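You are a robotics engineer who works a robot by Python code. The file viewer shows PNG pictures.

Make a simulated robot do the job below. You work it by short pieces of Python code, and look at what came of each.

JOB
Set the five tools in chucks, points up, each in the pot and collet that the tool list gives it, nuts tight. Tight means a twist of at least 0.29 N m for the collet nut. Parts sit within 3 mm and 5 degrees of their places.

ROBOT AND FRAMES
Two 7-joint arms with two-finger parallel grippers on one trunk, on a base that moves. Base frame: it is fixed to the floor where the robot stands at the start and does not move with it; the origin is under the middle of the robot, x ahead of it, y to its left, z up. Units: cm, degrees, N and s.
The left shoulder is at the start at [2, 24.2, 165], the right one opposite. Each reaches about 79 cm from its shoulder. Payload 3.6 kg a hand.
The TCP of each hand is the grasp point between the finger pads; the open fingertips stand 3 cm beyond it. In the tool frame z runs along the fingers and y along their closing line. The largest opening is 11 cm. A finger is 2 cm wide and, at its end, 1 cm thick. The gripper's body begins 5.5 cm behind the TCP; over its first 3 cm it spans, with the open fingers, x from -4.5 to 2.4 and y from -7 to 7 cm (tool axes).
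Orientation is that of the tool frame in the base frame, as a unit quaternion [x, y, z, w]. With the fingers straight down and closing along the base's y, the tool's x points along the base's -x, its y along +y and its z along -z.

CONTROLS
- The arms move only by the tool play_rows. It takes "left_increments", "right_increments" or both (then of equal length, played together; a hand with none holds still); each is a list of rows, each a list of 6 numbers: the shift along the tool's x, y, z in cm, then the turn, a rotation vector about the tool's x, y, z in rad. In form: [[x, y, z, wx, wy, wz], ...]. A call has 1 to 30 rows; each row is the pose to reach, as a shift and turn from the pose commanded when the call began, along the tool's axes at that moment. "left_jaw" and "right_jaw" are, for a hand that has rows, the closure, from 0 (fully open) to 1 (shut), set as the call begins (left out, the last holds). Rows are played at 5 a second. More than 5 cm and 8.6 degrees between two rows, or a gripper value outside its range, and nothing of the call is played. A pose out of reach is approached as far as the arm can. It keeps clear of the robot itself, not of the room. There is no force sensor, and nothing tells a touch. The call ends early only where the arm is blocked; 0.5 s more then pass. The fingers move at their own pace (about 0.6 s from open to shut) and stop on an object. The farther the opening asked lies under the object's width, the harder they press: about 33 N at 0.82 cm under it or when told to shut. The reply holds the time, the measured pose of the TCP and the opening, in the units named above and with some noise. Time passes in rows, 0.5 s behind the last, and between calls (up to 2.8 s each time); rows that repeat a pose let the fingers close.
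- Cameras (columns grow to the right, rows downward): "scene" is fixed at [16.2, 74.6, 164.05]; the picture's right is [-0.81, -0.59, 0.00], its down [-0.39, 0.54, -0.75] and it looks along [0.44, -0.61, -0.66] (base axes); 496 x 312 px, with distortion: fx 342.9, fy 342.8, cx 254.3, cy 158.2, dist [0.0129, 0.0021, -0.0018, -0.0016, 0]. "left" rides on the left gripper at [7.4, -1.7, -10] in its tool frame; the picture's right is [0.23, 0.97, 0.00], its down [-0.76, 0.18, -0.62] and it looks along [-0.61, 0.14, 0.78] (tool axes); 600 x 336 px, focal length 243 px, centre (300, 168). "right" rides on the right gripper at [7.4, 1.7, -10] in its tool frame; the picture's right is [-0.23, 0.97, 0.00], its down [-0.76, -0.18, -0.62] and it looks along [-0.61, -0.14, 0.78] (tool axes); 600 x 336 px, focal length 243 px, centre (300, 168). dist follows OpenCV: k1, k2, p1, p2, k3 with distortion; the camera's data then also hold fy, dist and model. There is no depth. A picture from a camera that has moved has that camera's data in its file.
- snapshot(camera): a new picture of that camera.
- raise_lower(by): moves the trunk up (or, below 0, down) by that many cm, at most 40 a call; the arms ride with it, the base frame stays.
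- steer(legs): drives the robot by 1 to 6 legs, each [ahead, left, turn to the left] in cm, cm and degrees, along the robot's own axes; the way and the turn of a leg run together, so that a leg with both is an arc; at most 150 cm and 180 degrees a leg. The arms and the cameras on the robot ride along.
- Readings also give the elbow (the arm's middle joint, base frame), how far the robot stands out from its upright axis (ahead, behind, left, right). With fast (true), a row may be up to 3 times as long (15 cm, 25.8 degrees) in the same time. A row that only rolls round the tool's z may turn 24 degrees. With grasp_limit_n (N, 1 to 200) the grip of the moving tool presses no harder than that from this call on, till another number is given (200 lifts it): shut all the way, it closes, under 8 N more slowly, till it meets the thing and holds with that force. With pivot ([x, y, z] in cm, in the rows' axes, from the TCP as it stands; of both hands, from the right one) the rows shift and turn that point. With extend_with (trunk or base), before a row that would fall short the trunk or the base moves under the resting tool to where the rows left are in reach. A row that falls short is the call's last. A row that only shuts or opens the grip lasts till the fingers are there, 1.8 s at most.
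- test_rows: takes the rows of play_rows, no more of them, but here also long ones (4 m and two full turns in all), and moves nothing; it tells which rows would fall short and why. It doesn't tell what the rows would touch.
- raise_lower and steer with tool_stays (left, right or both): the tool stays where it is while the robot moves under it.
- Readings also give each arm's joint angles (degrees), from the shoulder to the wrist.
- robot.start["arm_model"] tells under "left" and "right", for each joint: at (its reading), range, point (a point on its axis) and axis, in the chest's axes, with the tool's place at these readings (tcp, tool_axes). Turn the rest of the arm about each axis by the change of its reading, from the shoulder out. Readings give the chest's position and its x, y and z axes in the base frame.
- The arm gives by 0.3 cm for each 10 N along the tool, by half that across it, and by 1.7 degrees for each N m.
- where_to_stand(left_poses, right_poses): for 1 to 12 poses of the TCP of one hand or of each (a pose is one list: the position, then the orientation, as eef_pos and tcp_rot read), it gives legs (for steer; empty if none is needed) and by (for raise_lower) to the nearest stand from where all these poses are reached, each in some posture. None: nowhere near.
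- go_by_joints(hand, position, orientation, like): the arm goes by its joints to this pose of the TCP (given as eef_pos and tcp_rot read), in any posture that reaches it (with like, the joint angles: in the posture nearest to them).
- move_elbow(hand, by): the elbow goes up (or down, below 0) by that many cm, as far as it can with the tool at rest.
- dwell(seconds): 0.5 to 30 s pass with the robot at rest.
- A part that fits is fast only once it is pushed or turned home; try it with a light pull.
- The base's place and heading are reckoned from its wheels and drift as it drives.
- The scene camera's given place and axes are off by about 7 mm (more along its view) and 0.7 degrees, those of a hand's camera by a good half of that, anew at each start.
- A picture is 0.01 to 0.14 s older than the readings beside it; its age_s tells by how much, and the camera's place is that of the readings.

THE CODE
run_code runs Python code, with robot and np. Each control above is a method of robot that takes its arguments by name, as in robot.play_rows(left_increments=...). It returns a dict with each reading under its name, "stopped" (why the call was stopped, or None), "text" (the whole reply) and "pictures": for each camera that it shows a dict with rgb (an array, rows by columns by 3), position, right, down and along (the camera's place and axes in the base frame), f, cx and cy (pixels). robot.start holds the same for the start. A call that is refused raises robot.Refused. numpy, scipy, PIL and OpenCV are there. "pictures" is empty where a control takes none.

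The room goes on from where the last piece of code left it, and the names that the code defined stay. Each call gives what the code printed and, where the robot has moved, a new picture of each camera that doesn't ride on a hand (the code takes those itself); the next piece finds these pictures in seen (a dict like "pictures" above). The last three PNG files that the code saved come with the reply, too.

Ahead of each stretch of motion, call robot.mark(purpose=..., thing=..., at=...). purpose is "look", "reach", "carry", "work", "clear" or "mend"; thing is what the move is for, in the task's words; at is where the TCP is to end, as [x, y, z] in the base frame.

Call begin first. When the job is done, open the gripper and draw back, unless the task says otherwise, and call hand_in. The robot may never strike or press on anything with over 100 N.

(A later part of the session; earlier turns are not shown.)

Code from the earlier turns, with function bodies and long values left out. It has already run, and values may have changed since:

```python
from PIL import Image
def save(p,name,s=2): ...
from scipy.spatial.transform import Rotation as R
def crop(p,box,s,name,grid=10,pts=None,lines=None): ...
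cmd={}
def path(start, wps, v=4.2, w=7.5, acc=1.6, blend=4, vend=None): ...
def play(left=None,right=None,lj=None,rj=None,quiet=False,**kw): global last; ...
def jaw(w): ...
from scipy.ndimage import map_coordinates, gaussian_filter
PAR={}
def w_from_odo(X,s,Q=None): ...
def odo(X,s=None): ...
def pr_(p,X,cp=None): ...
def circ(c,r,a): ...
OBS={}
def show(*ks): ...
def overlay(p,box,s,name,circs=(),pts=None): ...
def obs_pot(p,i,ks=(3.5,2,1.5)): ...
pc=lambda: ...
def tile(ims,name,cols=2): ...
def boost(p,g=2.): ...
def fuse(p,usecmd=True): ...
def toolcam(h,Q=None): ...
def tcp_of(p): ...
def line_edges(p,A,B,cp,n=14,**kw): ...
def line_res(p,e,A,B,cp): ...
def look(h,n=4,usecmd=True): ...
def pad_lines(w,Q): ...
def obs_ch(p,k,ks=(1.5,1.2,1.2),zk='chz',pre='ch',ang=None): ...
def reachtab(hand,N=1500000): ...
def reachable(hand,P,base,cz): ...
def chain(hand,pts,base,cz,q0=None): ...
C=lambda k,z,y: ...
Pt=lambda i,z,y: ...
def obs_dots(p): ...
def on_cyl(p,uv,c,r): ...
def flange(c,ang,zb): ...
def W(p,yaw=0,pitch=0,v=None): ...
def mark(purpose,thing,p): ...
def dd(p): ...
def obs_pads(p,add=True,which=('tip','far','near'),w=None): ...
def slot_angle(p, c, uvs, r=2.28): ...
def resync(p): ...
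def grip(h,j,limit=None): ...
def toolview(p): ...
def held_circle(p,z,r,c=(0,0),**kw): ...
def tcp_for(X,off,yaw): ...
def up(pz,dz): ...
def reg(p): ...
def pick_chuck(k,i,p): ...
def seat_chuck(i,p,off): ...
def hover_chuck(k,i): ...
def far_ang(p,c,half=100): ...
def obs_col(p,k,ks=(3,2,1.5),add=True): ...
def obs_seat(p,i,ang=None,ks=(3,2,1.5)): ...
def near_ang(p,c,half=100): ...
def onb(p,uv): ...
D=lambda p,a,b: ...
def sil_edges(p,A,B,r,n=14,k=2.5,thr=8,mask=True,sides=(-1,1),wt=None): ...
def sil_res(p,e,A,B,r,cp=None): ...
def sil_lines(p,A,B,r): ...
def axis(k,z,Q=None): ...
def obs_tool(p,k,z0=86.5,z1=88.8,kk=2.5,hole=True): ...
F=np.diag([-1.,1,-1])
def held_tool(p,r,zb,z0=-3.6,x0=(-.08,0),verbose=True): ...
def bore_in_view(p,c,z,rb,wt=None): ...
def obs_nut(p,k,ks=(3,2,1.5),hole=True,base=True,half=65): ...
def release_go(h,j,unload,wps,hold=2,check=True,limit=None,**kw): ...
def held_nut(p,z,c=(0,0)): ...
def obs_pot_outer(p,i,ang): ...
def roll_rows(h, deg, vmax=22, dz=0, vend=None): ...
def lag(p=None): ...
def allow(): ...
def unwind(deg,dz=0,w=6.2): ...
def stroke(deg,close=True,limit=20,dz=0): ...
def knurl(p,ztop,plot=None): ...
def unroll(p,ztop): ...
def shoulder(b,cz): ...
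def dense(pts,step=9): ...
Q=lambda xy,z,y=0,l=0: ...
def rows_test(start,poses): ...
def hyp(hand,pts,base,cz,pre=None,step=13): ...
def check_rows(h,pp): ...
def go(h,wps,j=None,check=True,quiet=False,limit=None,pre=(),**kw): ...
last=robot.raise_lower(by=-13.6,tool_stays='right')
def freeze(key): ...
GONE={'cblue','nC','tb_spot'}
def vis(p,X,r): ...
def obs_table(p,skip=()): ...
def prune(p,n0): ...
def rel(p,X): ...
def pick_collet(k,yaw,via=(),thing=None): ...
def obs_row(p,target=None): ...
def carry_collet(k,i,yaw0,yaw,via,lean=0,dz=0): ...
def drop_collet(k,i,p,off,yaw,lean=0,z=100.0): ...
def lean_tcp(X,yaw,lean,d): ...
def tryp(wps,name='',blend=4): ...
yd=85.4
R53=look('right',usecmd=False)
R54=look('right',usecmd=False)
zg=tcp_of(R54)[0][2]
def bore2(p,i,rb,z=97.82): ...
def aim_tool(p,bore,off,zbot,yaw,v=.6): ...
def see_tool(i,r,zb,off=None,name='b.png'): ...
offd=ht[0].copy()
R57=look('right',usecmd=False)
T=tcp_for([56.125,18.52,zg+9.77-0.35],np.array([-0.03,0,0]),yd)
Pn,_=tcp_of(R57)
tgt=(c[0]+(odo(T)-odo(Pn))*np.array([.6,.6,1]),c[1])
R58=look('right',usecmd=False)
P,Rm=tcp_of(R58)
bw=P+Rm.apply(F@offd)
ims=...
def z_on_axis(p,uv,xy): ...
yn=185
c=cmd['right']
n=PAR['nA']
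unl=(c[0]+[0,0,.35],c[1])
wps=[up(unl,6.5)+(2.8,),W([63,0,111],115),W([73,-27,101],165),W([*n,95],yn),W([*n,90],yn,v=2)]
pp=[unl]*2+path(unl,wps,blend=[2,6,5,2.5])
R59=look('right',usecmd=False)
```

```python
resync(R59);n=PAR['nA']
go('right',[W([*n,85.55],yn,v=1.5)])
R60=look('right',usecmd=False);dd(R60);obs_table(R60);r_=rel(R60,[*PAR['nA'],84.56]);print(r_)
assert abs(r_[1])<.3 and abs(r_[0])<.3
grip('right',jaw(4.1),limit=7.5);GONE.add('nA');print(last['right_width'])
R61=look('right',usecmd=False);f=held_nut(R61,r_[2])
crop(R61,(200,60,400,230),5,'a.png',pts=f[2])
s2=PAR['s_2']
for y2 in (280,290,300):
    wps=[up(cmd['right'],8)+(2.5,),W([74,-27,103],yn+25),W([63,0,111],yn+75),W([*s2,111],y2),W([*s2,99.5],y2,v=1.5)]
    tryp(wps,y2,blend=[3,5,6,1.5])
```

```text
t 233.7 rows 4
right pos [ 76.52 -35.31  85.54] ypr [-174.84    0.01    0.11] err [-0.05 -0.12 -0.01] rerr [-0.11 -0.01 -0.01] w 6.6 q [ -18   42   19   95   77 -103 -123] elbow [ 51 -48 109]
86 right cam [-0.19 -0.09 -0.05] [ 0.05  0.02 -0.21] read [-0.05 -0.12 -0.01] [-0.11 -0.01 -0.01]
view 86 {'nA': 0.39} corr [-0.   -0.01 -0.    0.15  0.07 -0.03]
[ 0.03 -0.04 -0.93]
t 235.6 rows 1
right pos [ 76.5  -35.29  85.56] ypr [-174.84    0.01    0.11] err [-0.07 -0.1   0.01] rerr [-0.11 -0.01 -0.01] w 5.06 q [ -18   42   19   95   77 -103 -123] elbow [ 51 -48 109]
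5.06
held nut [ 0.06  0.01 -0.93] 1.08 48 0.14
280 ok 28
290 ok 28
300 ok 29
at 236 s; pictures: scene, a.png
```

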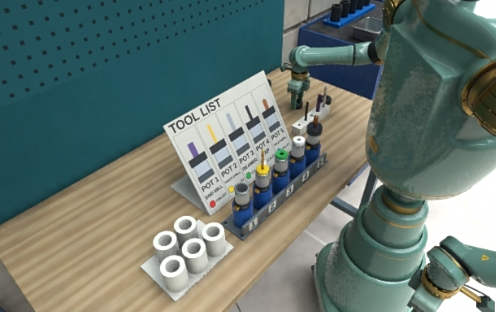

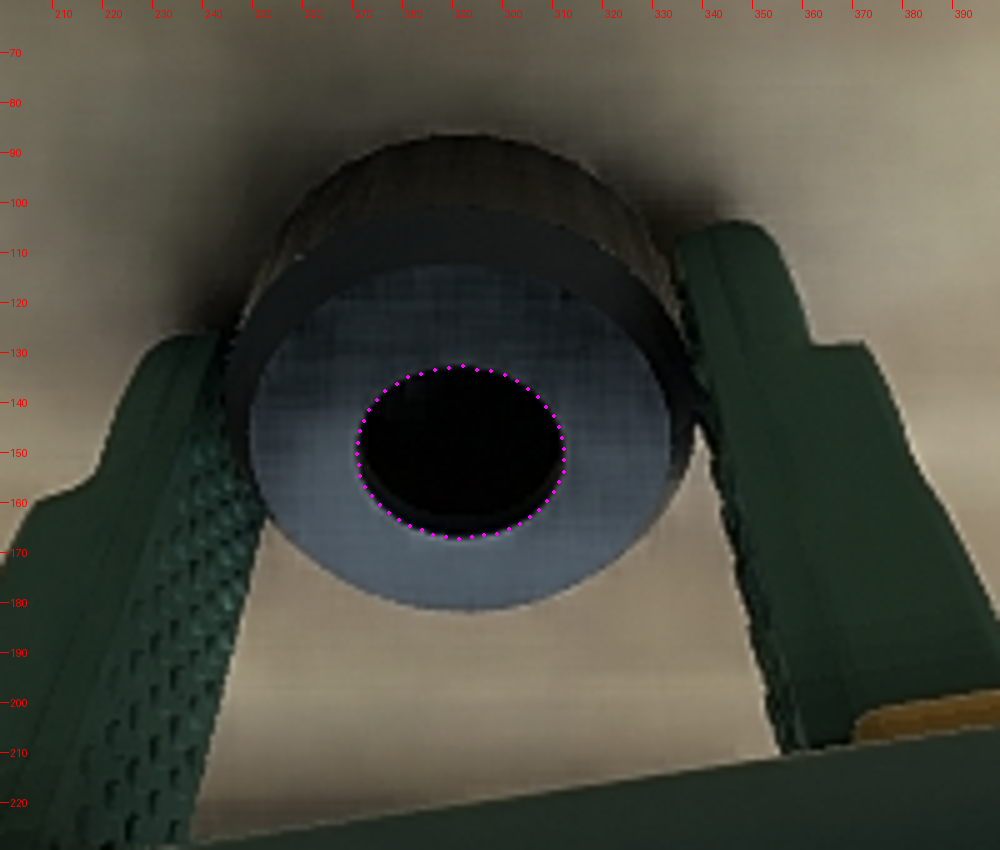

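```python
y2=297;offn=np.array([f[0][0],f[0][1],0]);hn=-r_[2]
T=tcp_for([*s2,98.89+hn],offn,y2)
mark('carry','nut',W(T)[0])
go('right',[up(cmd['right'],8)+(2.5,),W([74,-27,103],yn+25),W([63,0,111.5],yn+80),W([T[0],T[1],111.5],y2),W([T[0],T[1],109.3],y2,v=1.3)],blend=[3,5,6,1],j=jaw(4.1),limit=25)
R62=look('right',usecmd=False);dd(R62);obs_row(R62);f=held_nut(R62,-hn)
P,Rm=tcp_of(R62);print('tcp',P,'nut',P+Rm.apply(F@f[0]),s2,allow())
overlay(R62,(0,0,600,336),2,'a.png',[([*s2,97.72],1.778),([*PAR['s_3'],97.72],1.778),([*PAR['s_1'],96.83],PAR['chri'][0])])
```

```text
t 240.5 rows 23
right pos [ 55.68  18.67 109.55] ypr [-62.93  -0.06   0.1 ] err [-0.15  0.08  0.25] rerr [ 0.1  -0.06 -0.1 ] w 5.04 q [  72    4  -66   84  118 -139 -132] elbow [ 63  -8 121]
88 right cam [-0.33  0.06  0.35] [ 0.03  0.07 -0.16] read [-0.15  0.08  0.25] [ 0.1  -0.06 -0.1 ]
view 88 {'dyel': 0.14} corr [ 0.01 -0.    0.    0.01  0.03 -0.  ]
held nut [ 0.04  0.01 -0.93] 1.088 41 0.16
tcp [ 55.84  18.65 109.6 ] nut [ 55.87  18.62 108.67] [56.11 18.51] ["right joints allow a turn about the tool's z of: [360.0, -50.0]"]
at 241 s; pictures: scene, a.png
```

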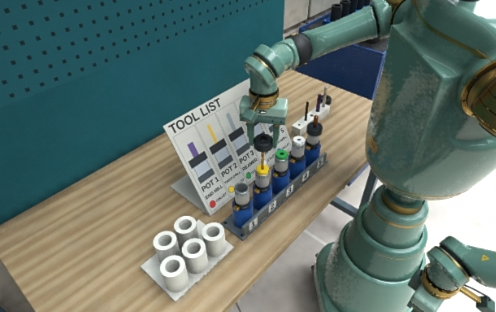

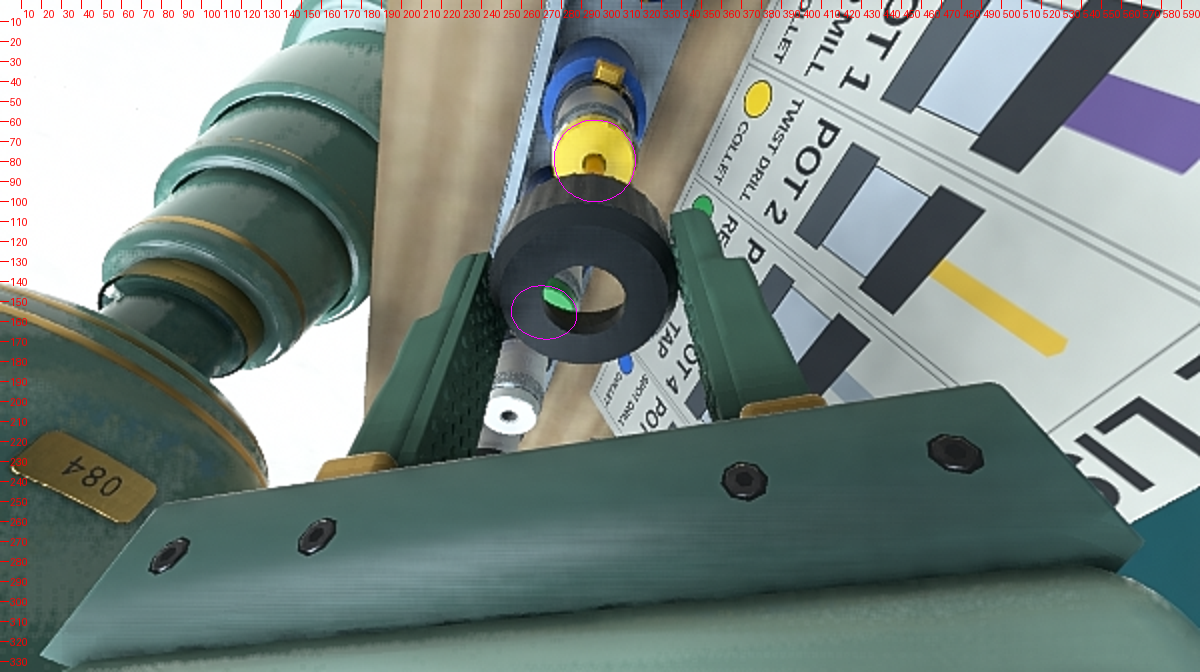

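```python
resync(R62);offn=np.array([f[0][0],f[0][1],0])
T=tcp_for([*s2,101.7],offn,y2)
go('right',[W([T[0]-.03,T[1],108],y2,v=1.2),W([T[0]-.08,T[1]+.03,101.7],y2,v=1.8)],blend=.6,check=False)
def see_nut(i,hn,name='a.png'):
    p=look('right',usecmd=False);dd(p);obs_row(p);f=held_nut(p,-hn);s=PAR['s_%d'%i]
    P,Rm=tcp_of(p);nw=P+Rm.apply(F@f[0]);print('tcp',P,'nut',nw,'seat',s,'d',nw[:2]-s,'tilt',np.degrees(Rm.apply([0,0,1])[:2]),allow())
    overlay(p,(190,0,400,220),4,name,[([*s,90.2],PAR['potro'][0]),([*s,96.83],2.0)],f[2])
    return p,f,nw
R63,f,nw=see_nut(2,hn)
```

```text
t 242.2 rows 6
right pos [ 56.    18.66 101.67] ypr [-62.93  -0.1   -0.06] err [ 0.24  0.05 -0.03] rerr [ 0.06  0.1  -0.1 ] w 5.04 q [  60    3  -63   80  101 -132 -144] elbow [ 61 -10 115]
89 right cam [ 0.09 -0.18  0.09] [ 0.03  0.08 -0.22] read [ 0.24  0.05 -0.03] [ 0.06  0.1  -0.1 ]
view 89 {'dyel': 0.18} corr [ 0.01  0.    0.01 -0.    0.04 -0.01]
held nut [ 0.05  0.01 -0.93] 1.088 36 0.15
tcp [ 56.16  18.55 101.72] nut [ 56.19  18.51 100.79] seat [56.11 18.51] d [0.08 0.  ] tilt [-0.09  0.05] ["right joints allow a turn about the tool's z of: [360.0, -30.0]"]
at 242 s; pictures: scene, a.png
```

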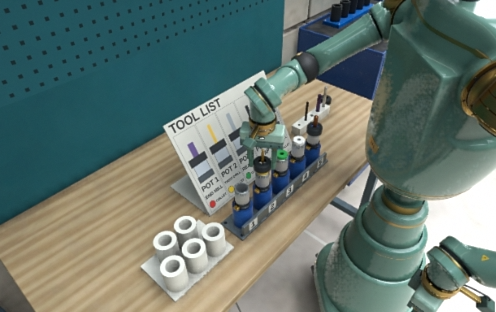

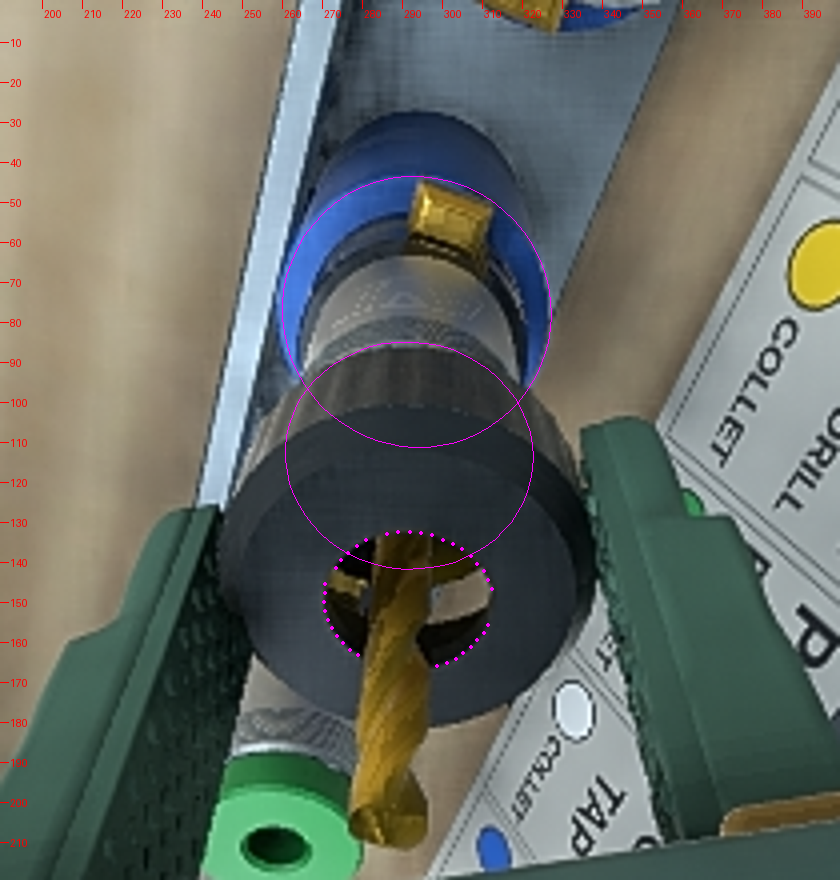

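```python
def set_nut(p,nw,i,hn,pre=.3,g=.7):
    c=cmd['right'];P,_=tcp_of(p);s=PAR['s_%d'%i]
    d=odo(np.r_[s,98.89-pre])-odo(nw);d[:2]*=g
    tgt=c[0]+d
    go('right',[(np.r_[tgt[:2],tgt[2]+.9],c[1],.9),(tgt,c[1],.5)],check=False,blend=.3)
set_nut(R63,nw,2,hn)
R64,f,nw=see_nut(2,hn)
```

```text
t 243.2 rows 4
right pos [55.86 18.52 99.75] ypr [-62.93  -0.16   0.04] err [ 0.16 -0.09  0.25] rerr [ 0.16  0.04 -0.1 ] w 5.04 q [  57    2  -62   79   96 -131 -147] elbow [ 60 -10 114]
90 right cam [ 0.09 -0.16  0.39] [ 0.01 -0.01 -0.19] read [ 0.16 -0.09  0.25] [ 0.16  0.04 -0.1 ]
view 90 {'dyel': 0.37} corr [ 0.02  0.    0.01 -0.    0.09 -0.02]
held nut [ 0.04  0.01 -0.93] 1.084 41 0.19
tcp [56.06 18.54 99.8 ] nut [56.09 18.51 98.87] seat [56.11 18.51] d [-0.02 -0.  ] tilt [-0.02  0.1 ] ["right joints allow a turn about the tool's z of: [320.0, -20.0]"]
at 243 s; pictures: scene, a.png
```

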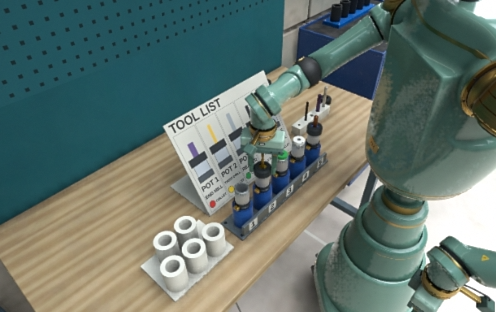

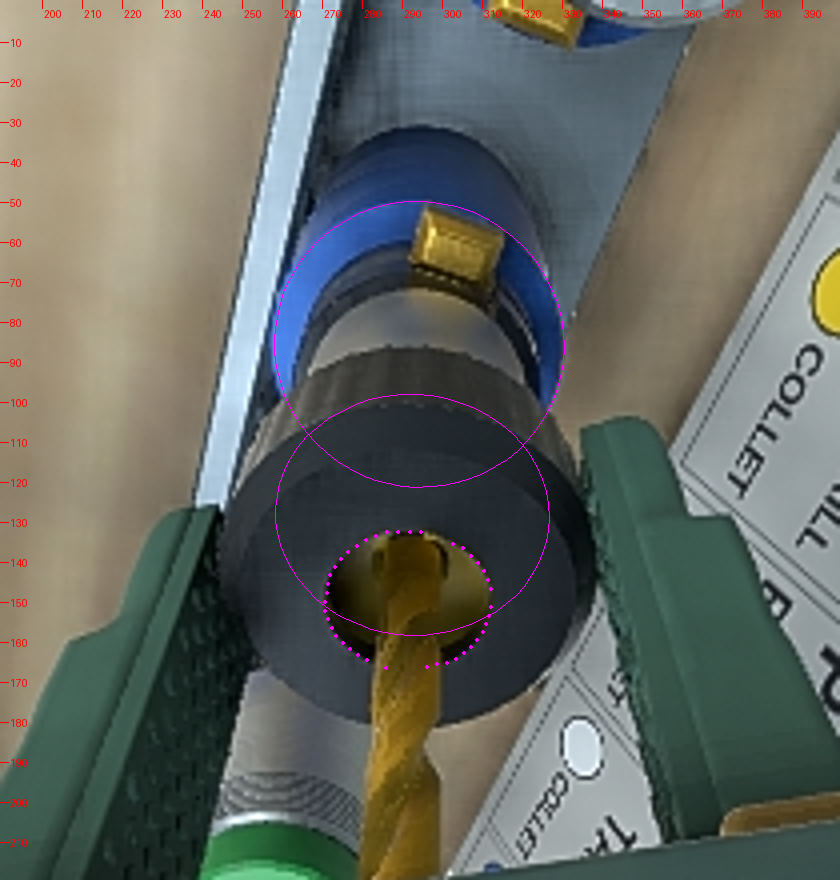

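```python
mark('work','nut',cmd['right'][0])
stroke(305,close=False,limit=25,dz=-0.06)
R65,f,nw=see_nut(2,hn);print('lag',lag(R65))
```

```text
t 246.8 rows 16
right pos [55.85 18.51 99.6 ] ypr [-7.68  0.11  0.01] err [ 0.15 -0.1   0.16] rerr [-0.01 -0.11  0.15] w 5.04 q [  68    6  -79   79  102 -114  155] elbow [ 63  -9 119]
91 right cam [ 0.04 -0.15  0.21] [ 0.02 -0.04  0.21] read [ 0.15 -0.1   0.16] [-0.01 -0.11  0.15]
view 91 {'s_1': 0.25} corr [ 0.01  0.    0.02 -0.14  0.09 -0.01]
held nut [-0.09  0.05 -0.93] 0.988 45 0.67
tcp [55.89 18.54 99.61] nut [55.81 18.6  98.68] seat [56.11 18.51] d [-0.3   0.09] tilt [0.07 0.01] ["right joints allow a turn about the tool's z of: [20.0, -330.0]"]
lag 0.18
at 247 s; pictures: scene, a.png
```

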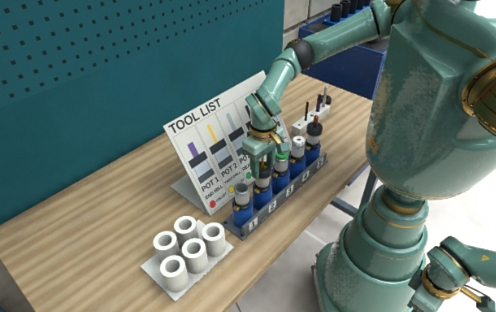

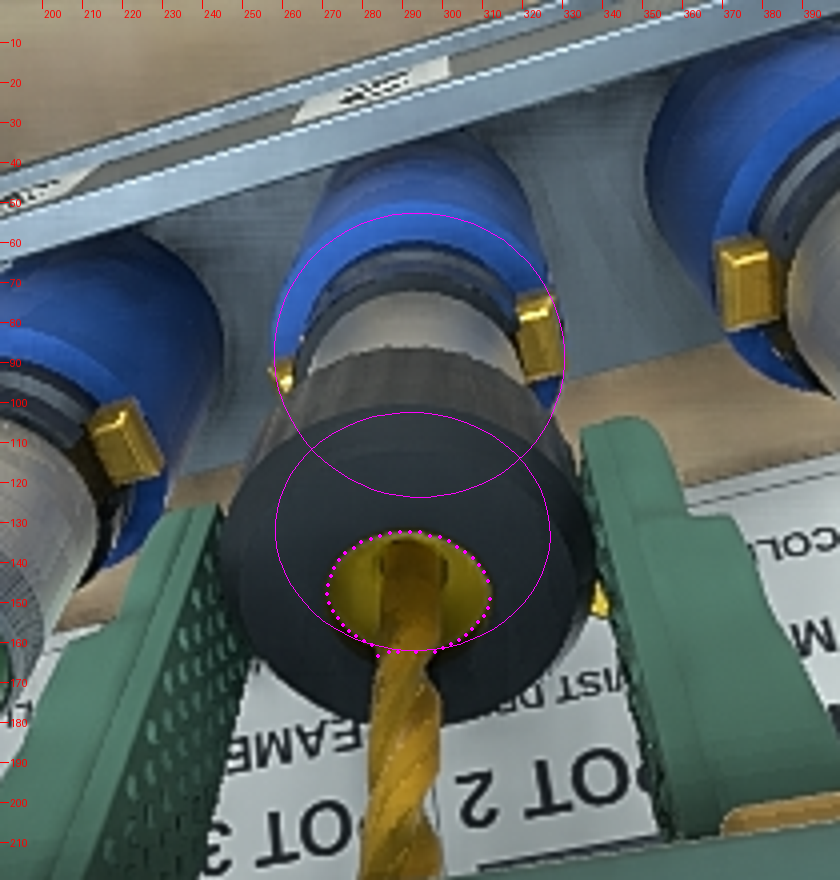

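```python
unwind(310,dz=.33)
stroke(310,limit=20,dz=-.175)
R66=look('right',usecmd=False);dd(R66);print('lag',lag(R66),allow())
crop(R66,(190,0,400,220),4,'a.png')
unwind(310,dz=.175)
stroke(310,limit=20,dz=-.175)
R67=look('right',usecmd=False);dd(R67);print('lag',lag(R67),allow())
crop(R67,(190,0,400,220),4,'b.png')
```

```text
t 250.7 rows 18
right pos [55.93 18.55 99.6 ] ypr [-57.23   0.15   0.21] err [ 0.23 -0.06 -0.17] rerr [-0.01 -0.26  0.6 ] w 6.19 q [  57    2  -62   79   96 -131 -152] elbow [ 60 -10 114]
t 255.6 rows 19
right pos [55.9  18.71 99.53] ypr [-7.8   0.11  0.01] err [ 0.2   0.1  -0.06] rerr [-0.01 -0.11  0.04] w 5.03 q [  69    6  -79   79  102 -114  155] elbow [ 63  -9 118]
92 right cam [ 0.08 -0.11  0.01] [-0.08 -0.17  0.02] read [ 0.2   0.1  -0.06] [-0.01 -0.11  0.04]
lag 0.03 ["right joints allow a turn about the tool's z of: [20.0, -330.0]"]
t 259.8 rows 18
right pos [55.9  18.43 99.64] ypr [-57.54   0.06  -0.1 ] err [ 0.2  -0.18 -0.13] rerr [-0.1   0.06  0.29] w 6.17 q [  57    2  -61   79   96 -132 -152] elbow [ 59 -10 113]
t 264.5 rows 19
right pos [55.94 18.47 99.54] ypr [-7.57 -0.1  -0.24] err [ 0.24 -0.14 -0.05] rerr [-0.22  0.13  0.27] w 5.05 q [  68    6  -78   79  102 -114  155] elbow [ 63  -9 118]
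93 right cam [ 0.07 -0.2   0.01] [-0.13  0.05  0.27] read [ 0.24 -0.14 -0.05] [-0.22  0.13  0.27]
lag 0.27 ["right joints allow a turn about the tool's z of: [20.0, -330.0]"]
at 265 s; pictures: scene, a.png, b.png
```

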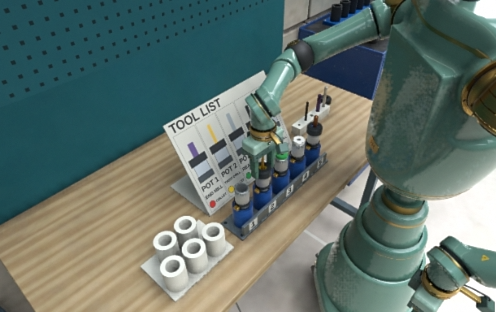

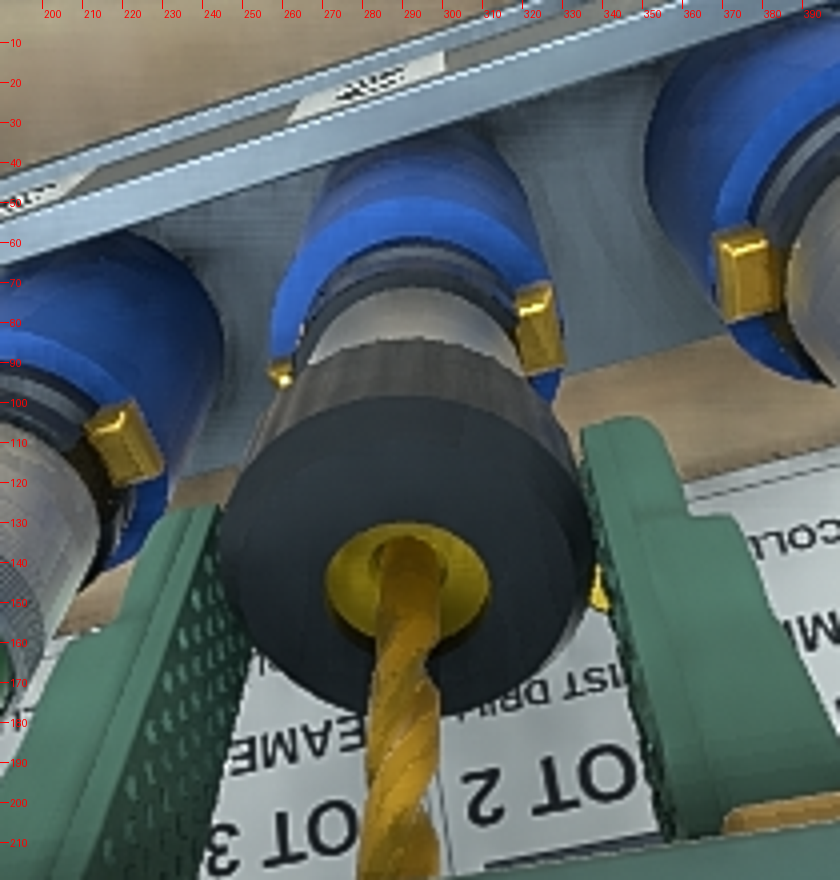

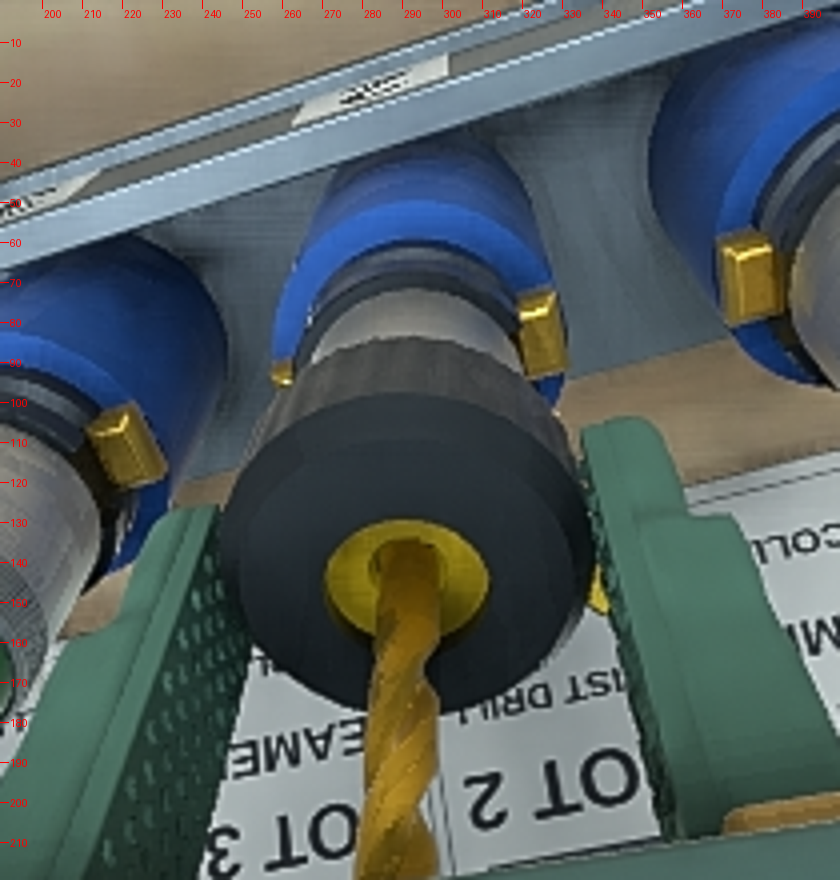

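```python
unwind(310,dz=.17)
Ra=look('right',usecmd=False)
def final_stroke(deg,dz):
    h='right';pp=[cmd[h]]*3+roll_rows(h,deg,dz=dz)
    play(right=pp,rj=1,grasp_limit_n=200)
final_stroke(270,-.13)
R68=look('right',usecmd=False);dd(R68);print('lag',lag(R68),allow())
crop(R68,(190,0,400,220),4,'a.png')
```

```text
t 268.7 rows 18
right pos [55.86 18.48 99.64] ypr [-57.74   0.05   0.16] err [ 0.16 -0.13 -0.12] rerr [ 0.04 -0.16  0.09] w 6.17 q [  56    2  -61   79   96 -132 -152] elbow [ 60 -10 114]
t 272.9 rows 17
right pos [55.86 18.37 99.6 ] ypr [33.1  -0.14 -0.08] err [ 0.16 -0.24 -0.03] rerr [-0.14  0.08  0.94] w 5.07 q [  66    6  -75   79  101 -118  116] elbow [ 63  -9 117]
95 right cam [-0.01 -0.2   0.01] [0.01 0.06 0.82] read [ 0.16 -0.24 -0.03] [-0.14  0.08  0.94]
lag 0.88 ["right joints allow a turn about the tool's z of: [60.0, -290.0]"]
at 273 s; pictures: scene, a.png
```

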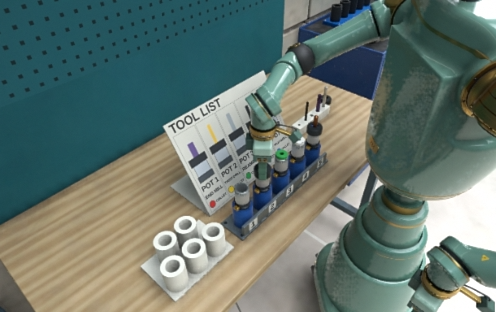

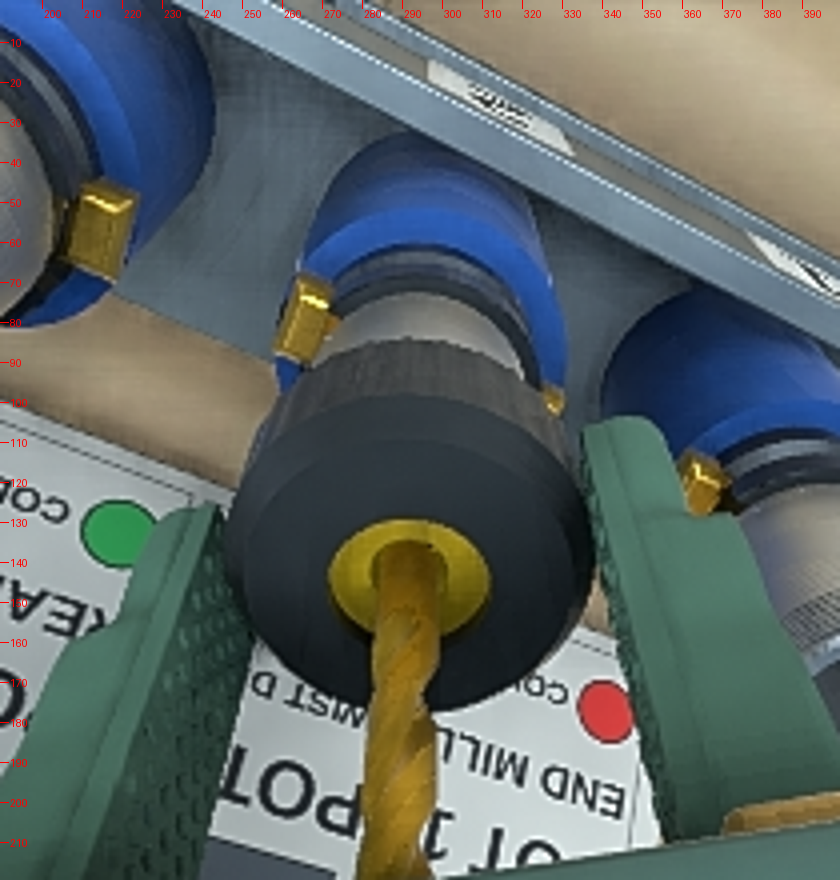

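```python
def unroll2(p,ztop,c=None):
    q=toolview(p)
    if c is None:
        f=held_circle(p,ztop,1.082,wt=None,ks=(4,2,1.5),mask=False,thr=4,fixr=True,ang=180+np.arange(-80,81,5));c=f[0]
    a=180+np.arange(-60,60,.125);rows=[]
    for z in np.linspace(ztop-2.3,ztop-.8,50):
        uv=pr_(q,circ([c[0],c[1],z],2.5,a));rows.append(map_coordinates(p['rgb'].astype(float).mean(2),[uv[:,1],uv[:,0]],order=1))
    A=np.array(rows);A=A-gaussian_filter(A,(3,40));m=A.mean(0);Z=np.mean(m*np.exp(1j*np.radians(a-180)*30))
    print('centre',c,'phase deg',round(np.degrees(np.angle(Z))/30,2),'amp',round(abs(Z),2))
    return Image.fromarray(np.clip(128+A*18,0,255).astype(np.uint8)).convert('RGB')
tile([unroll2(R64,-.93),unroll2(R65,-.93),unroll2(R66,-1.08),unroll2(R67,-1.25),unroll2(Ra,-1.38),unroll2(R68,-1.38)],'a.png',1)
tile([crop(Ra,(230,70,355,190),5,None),crop(R68,(230,70,355,190),5,None)],'b.png')
dd(Ra)
```

```text
centre [ 0.04  0.02 -0.93] phase deg -3.42 amp 1.37
centre [ 0.04  0.02 -0.93] phase deg -3.2 amp 0.86
centre [-0.01  0.01 -1.08] phase deg -0.6 amp 0.95
centre [ 0.04 -0.01 -1.25] phase deg 1.6 amp 0.98
centre [-0.01 -0.03 -1.38] phase deg 4.69 amp 1.74
centre [ 0.11  0.   -1.38] phase deg -5.59 amp 0.35
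94 right cam [ 0.02 -0.25  0.09] [ 0.01 -0.12  0.08] read [ 0.16 -0.13 -0.12] [ 0.04 -0.16  0.09]
at 273 s; pictures: a.png, b.png
```

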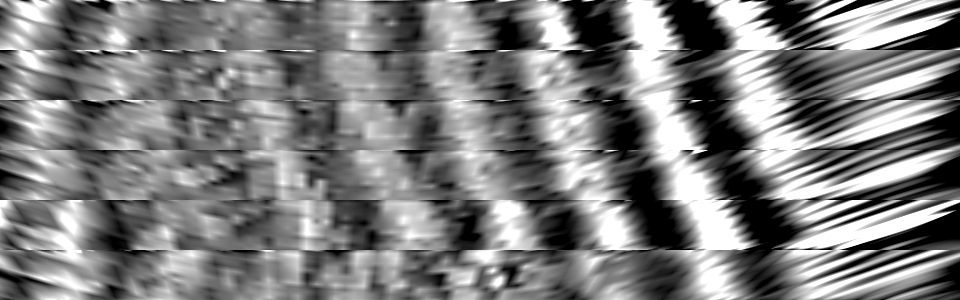

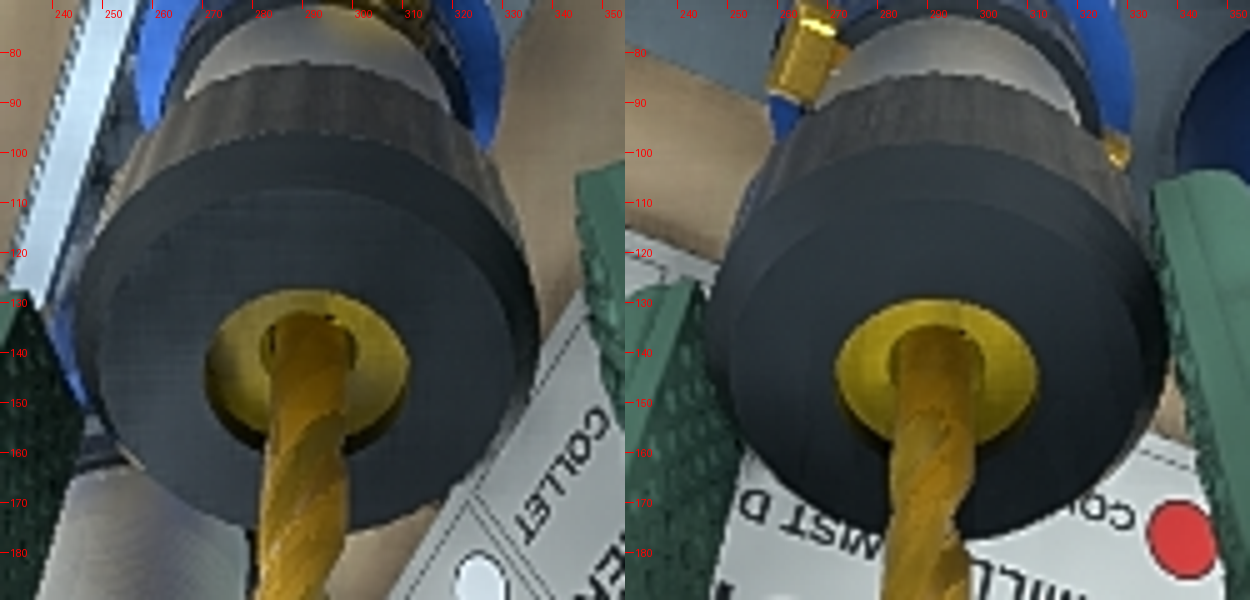

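```python
play(right=roll_rows('right',18,vmax=8))
R69=look('right',usecmd=False);dd(R69);print('lag',lag(R69),allow())
tile([unroll2(Ra,-1.38),unroll2(R68,-1.38),unroll2(R69,-1.38)],'a.png',1)
tile([crop(R68,(230,70,355,190),5,None),crop(R69,(230,70,355,190),5,None)],'b.png')
```

```text
t 274.1 rows 4
right pos [55.85 18.38 99.59] ypr [15.17 -0.24 -0.08] err [ 0.15 -0.23 -0.04] rerr [-0.14  0.21  1.01] w 5.07 q [  67    6  -77   79  101 -116  133] elbow [ 63  -9 118]
96 right cam [-0.01 -0.17 -0.02] [0.09 0.14 0.99] read [ 0.15 -0.23 -0.04] [-0.14  0.21  1.01]
lag 1.0 ["right joints allow a turn about the tool's z of: [40.0, -300.0]"]
centre [-0.01 -0.03 -1.38] phase deg 4.69 amp 1.74
centre [ 0.11  0.   -1.38] phase deg -5.59 amp 0.35
centre [ 0.1  -0.02 -1.38] phase deg -2.39 amp 0.38
at 274 s; pictures: scene, a.png, b.png
```

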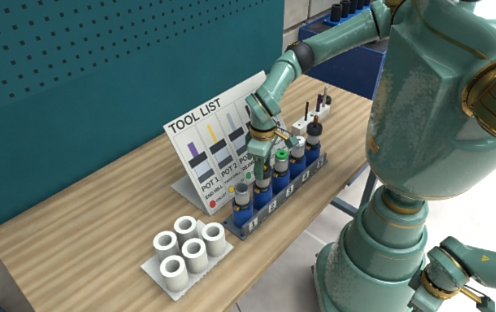

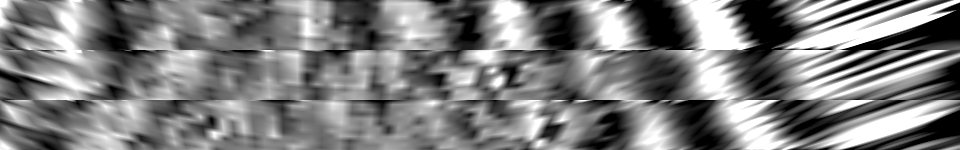

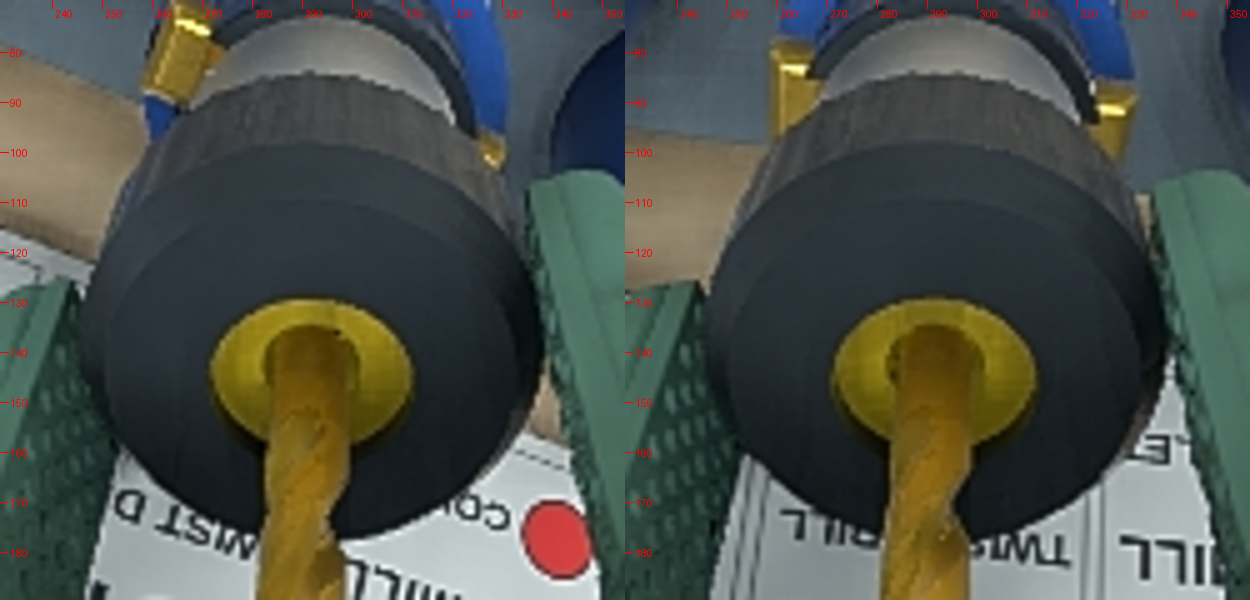

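```python
c=cmd['right'];d=axis('reamer',93)
mark('clear','nut',c[0]+[0,0,10])
wps=[(c[0]+[0,0,10.5],c[1]*R.from_euler('z',-15,degrees=True),3.2),W([66,-5,109],55),W([68,-28,104],78),W([d[0],d[1],103],yd),W([d[0],d[1],99.5],yd,v=2)]
pp=[c]+path(c,wps,blend=[1.8,6,4,1.7]);check_rows('right',pp);print(len(pp))
mark('reach','reamer',W([d[0],d[1],94.2])[0])
play(right=pp,rj=jaw(6.2),grasp_limit_n=200)
def see_block(k,name='b.png',ztip=None):
    p=look('right',usecmd=False);dd(p)
    n0=set(OBS);e=obs_tool(p,k);prune(p,n0)
    print(PAR['tb_'+k],np.degrees(PAR['tt_'+k]),PAR['tr_'+k],rel(p,axis(k,93)),rel(p,axis(k,86)),'tcp',tcp_of(p)[0])
    crop(p,(230,30,370,220),5,name,pts=e,lines=[pr_(p,np.array([axis(k,85.6),axis(k,ztip)])),pr_(p,circ(axis(k,ztip),PAR['tr_'+k][0],np.arange(0,361,10)))])
    return p
R70=see_block('reamer',ztip=94.6);save(R70,'a.png')
```

```text
22
t 278.8 rows 22
right pos [ 65.42 -37.    99.2 ] ypr [85.54  0.07  0.25] err [ 0.41 -0.15 -0.3 ] rerr [ 0.09  0.24 -0.02] w 6.24 q [ 30 116 -78 134  84 -46  -3] elbow [ 57 -53 141]
97 right cam [ 0.18 -0.12 -0.07] [ 0.15  0.21 -0.04] read [ 0.41 -0.15 -0.3 ] [ 0.09  0.24 -0.02]
view 97 {'sil': 0.28, 'tb_reamer': 0.2} corr [ 0.01 -0.01 -0.    0.09  0.03  0.02]
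[ 65.09 -36.91] [-0.05  0.02] [0.6] [ 0.07  0.37 -6.34] [  0.05   0.34 -13.34] tcp [ 65.48 -37.02  99.33]
at 279 s; pictures: scene, b.png, a.png
```

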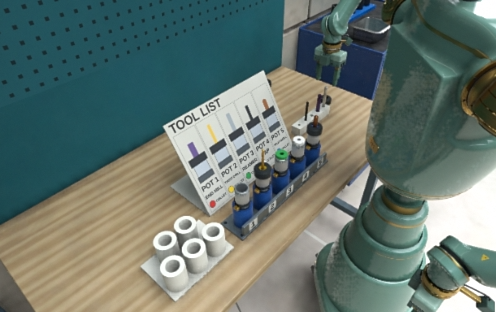

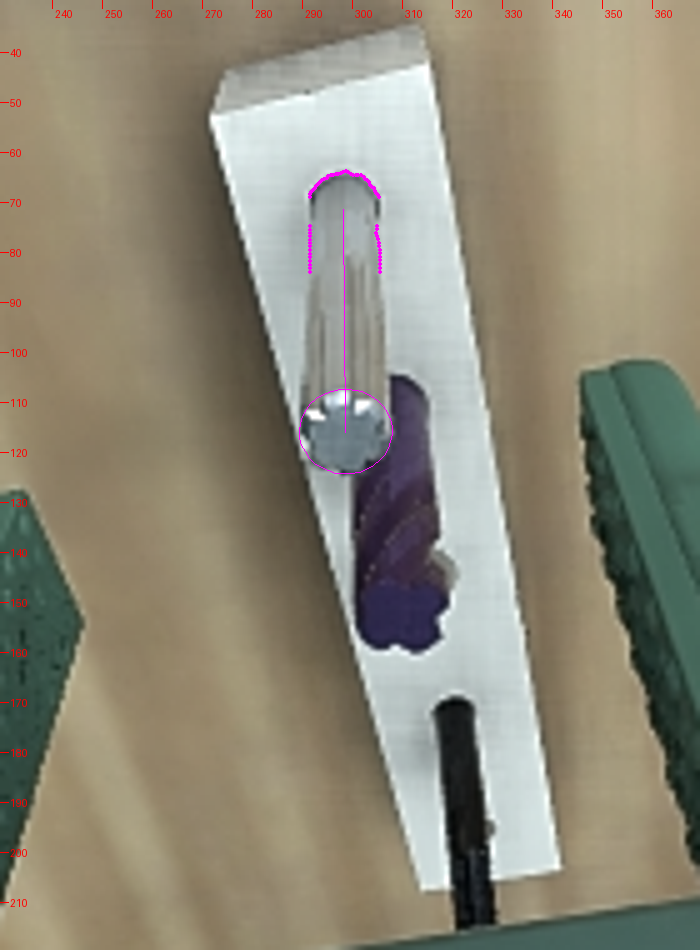

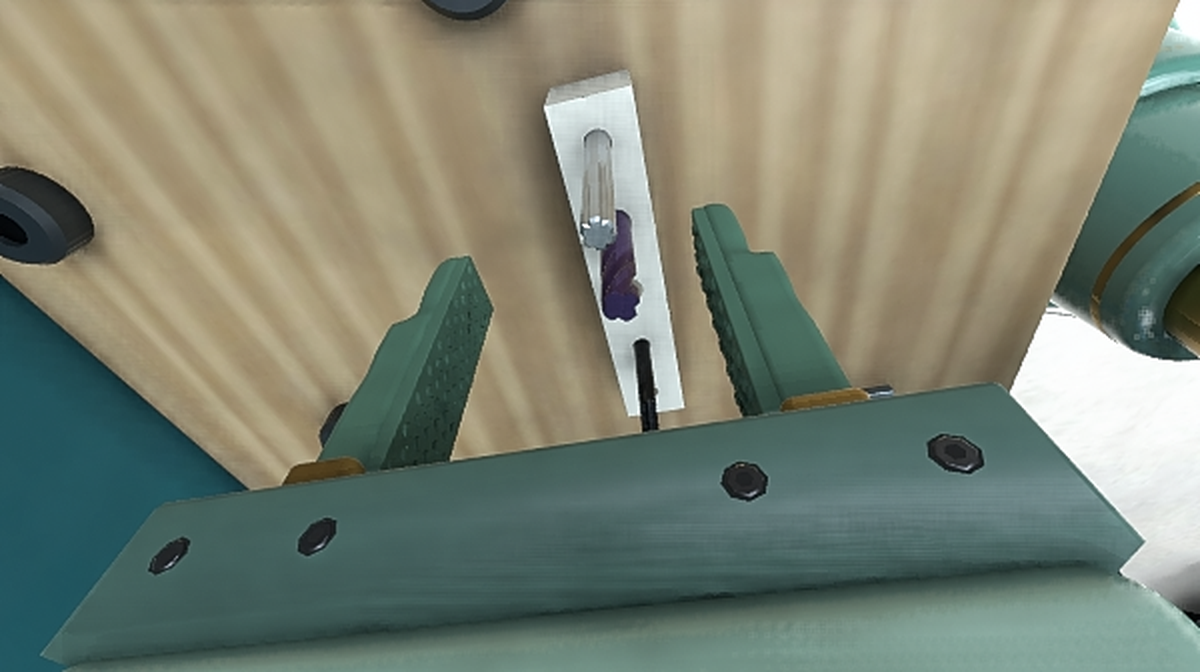

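```python
resync(R70);d=axis('reamer',93)
go('right',[W([d[0]+.12,d[1]-.03,98],yd,v=1.3),W([d[0]+.12,d[1]-.03,94.1],yd,v=1.5)],j=jaw(2.5),limit=200,blend=.6)
R71=see_block('reamer',ztip=94.6)
```

```text
t 280.4 rows 5
right pos [ 65.   -37.06  94.09] ypr [85.7  -0.07 -0.25] err [-0.13 -0.18 -0.01] rerr [-0.09 -0.24  0.14] w 2.53 q [ 29 107 -83 129  72 -44   4] elbow [ 59 -53 137]
98 right cam [-0.17 -0.16 -0.  ] [-0.06 -0.15  0.16] read [-0.13 -0.18 -0.01] [-0.09 -0.24  0.14]
view 98 {'sil': 0.68, 'tb_reamer': 0.18} corr [ 0.   -0.02 -0.    0.14  0.06  0.04]
[ 65.09 -36.91] [-0.05  0.02] [0.6] [ 0.13  0.13 -1.14] [ 0.14  0.15 -8.14] tcp [ 65.2  -37.05  94.14]
at 280 s; pictures: scene, b.png
```

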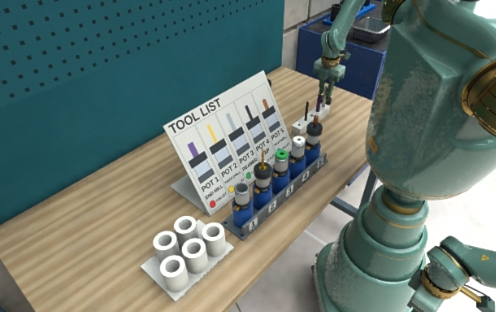

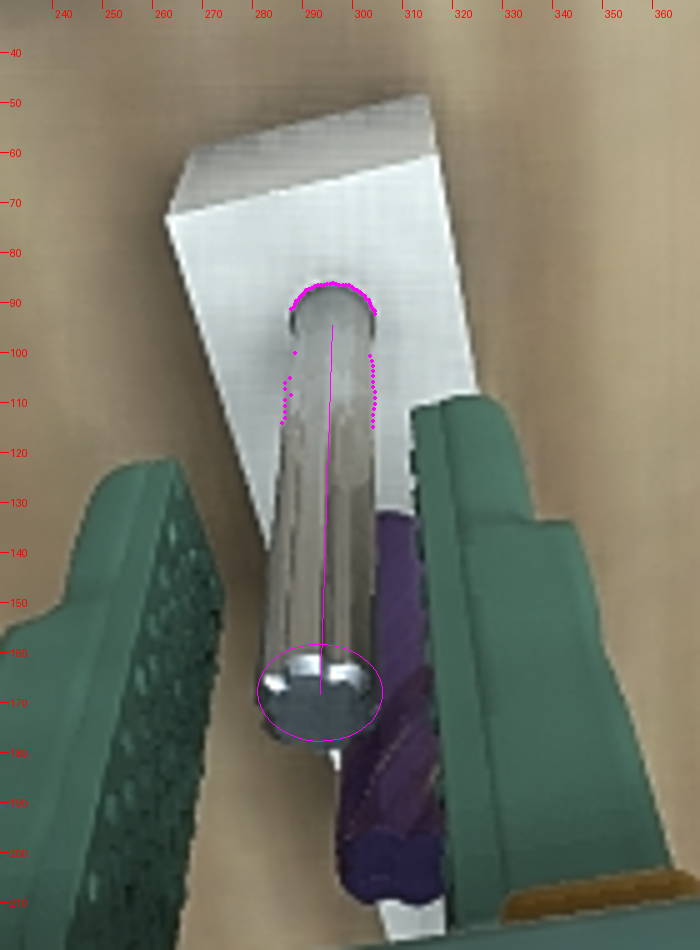

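```python
c=cmd['right']
play(right=[(c[0]+[-0.1,0.03,0],c[1])],rj=jaw(0.6),grasp_limit_n=22);GONE.add('tb_reamer')
print(last['right_width']);assert 0.95<last['right_width']<1.3
Rg=look('right',usecmd=False);zg=tcp_of(Rg)[0][2];zb=82.7-zg;print(zg,zb)
s3=PAR['s_3'];zh=97.82+1.2-zb
mark('carry','reamer',W([*s3,zg+9.77])[0])
wps=[up(cmd['right'],6.5)+(2.2,),W([69.7,-31,103.5],yd),W([68.5,-14,108.5],yd),W([60,3,112.6],yd),W([s3[0]+.15,s3[1]-.15,112.6],yd),W([s3[0]+.15,s3[1]-.15,zh],yd,v=1.2)]
pp=path(cmd['right'],wps,blend=[2,3,5,4,1]);check_rows('right',pp)
B=np.array([w_from_odo(x[0]) if False else x[0] for x in pp])
for k in ('mill','tap'):
    print(k,[ (round(np.linalg.norm(b[:2]-odo(np.r_[PAR['tb_'+k],90])[:2]),1),round(b[2]+zb,1)) for b in B[:13]])
```

```text
t 281.1 rows 1
right pos [ 65.03 -36.87  94.18] ypr [85.7  -0.08 -0.08] err [-0.   -0.02  0.08] rerr [-0.08 -0.08  0.14] w 1.17 q [ 29 107 -83 129  72 -44   5] elbow [ 59 -53 137]
1.17
94.1866509427639 -11.486650942763902
mill [(np.float64(4.2), np.float64(83.6)), (np.float64(4.2), np.float64(85.7)), (np.float64(4.2), np.float64(87.7)), (np.float64(3.4), np.float64(89.3)), (np.float64(2.4), np.float64(90.6)), (np.float64(4.4), np.float64(92.0)), (np.float64(7.1), np.float64(93.2)), (np.float64(10.4), np.float64(94.4)), (np.float64(14.0), np.float64(95.5)), (np.float64(17.6), np.float64(96.6)), (np.float64(21.1), np.float64(97.6)), (np.float64(24.6), np.float64(98.4)), (np.float64(28.2), np.float64(99.3))]
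tap [(np.float64(12.6), np.float64(83.6)), (np.float64(12.6), np.float64(85.7)), (np.float64(12.5), np.float64(87.7)), (np.float64(11.8), np.float64(89.3)), (np.float64(9.5), np.float64(90.6)), (np.float64(7.0), np.float64(92.0)), (np.float64(4.1), np.float64(93.2)), (np.float64(3.3), np.float64(94.4)), (np.float64(5.9), np.float64(95.5)), (np.float64(9.3), np.float64(96.6)), (np.float64(12.7), np.float64(97.6)), (np.float64(16.2), np.float64(98.4)), (np.float64(19.9), np.float64(99.3))]
at 281 s; pictures: scene
```

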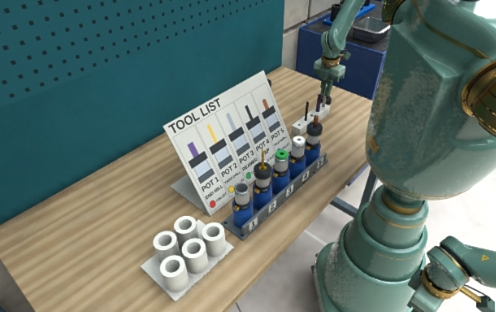

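```python
wps=[up(cmd['right'],6.5)+(2.2,),W([70.3,-34.5,103.5],yd),W([68.7,-14,108.7],yd),W([60,3,112.6],yd),W([s3[0]+.15,s3[1]-.15,112.6],yd),W([s3[0]+.15,s3[1]-.15,zh],yd,v=1.2)]
pp=path(cmd['right'],wps,blend=[2,3,5,4,1]);check_rows('right',pp)
B=np.array([x[0] for x in pp])
cl={k:min(np.linalg.norm(b[:2]-odo(np.r_[PAR['tb_'+k],90])[:2]) for b in B if b[2]+zb<95) for k in ('mill','tap')};print(cl)
assert min(cl.values())>3.2
play(right=pp)
R72,h,fb,fo,bw=see_tool(3,.595,zb);save(R72,'a.png')
```

```text
{'mill': np.float64(3.7850959472744936), 'tap': np.float64(3.3719258022942675)}
t 285.4 rows 20
right pos [ 55.11   9.71 110.48] ypr [85.7  -0.08 -0.08] err [-0.21 -0.1  -0.03] rerr [-0.08 -0.08  0.14] w 1.15 q [  74   19  -70  108  128 -137   90] elbow [ 68 -15 122]
100 right cam [-0.25 -0.02  0.05] [-0.05 -0.16 -0.03] read [-0.21 -0.1  -0.03] [-0.08 -0.08  0.14]
view 100 {'dgrn': 0.47} corr [ 0.02 -0.01  0.01  0.03  0.06  0.03]
held tool bottom [  0.13   0.   -11.49] tilt [0.35 0.02] r 0.609 n 41 23 rms 0.28
tcp [ 55.33   9.78 110.55] bottom [55.36  9.9  99.06] seat [55.38  9.93] | outer (array([55.32,  9.86, 97.72]), np.float64(1.859)) | bore (array([55.34,  9.96, 97.82]), np.float64(0.715), 37, 0.34)
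at 285 s; pictures: scene, b.png, a.png
```

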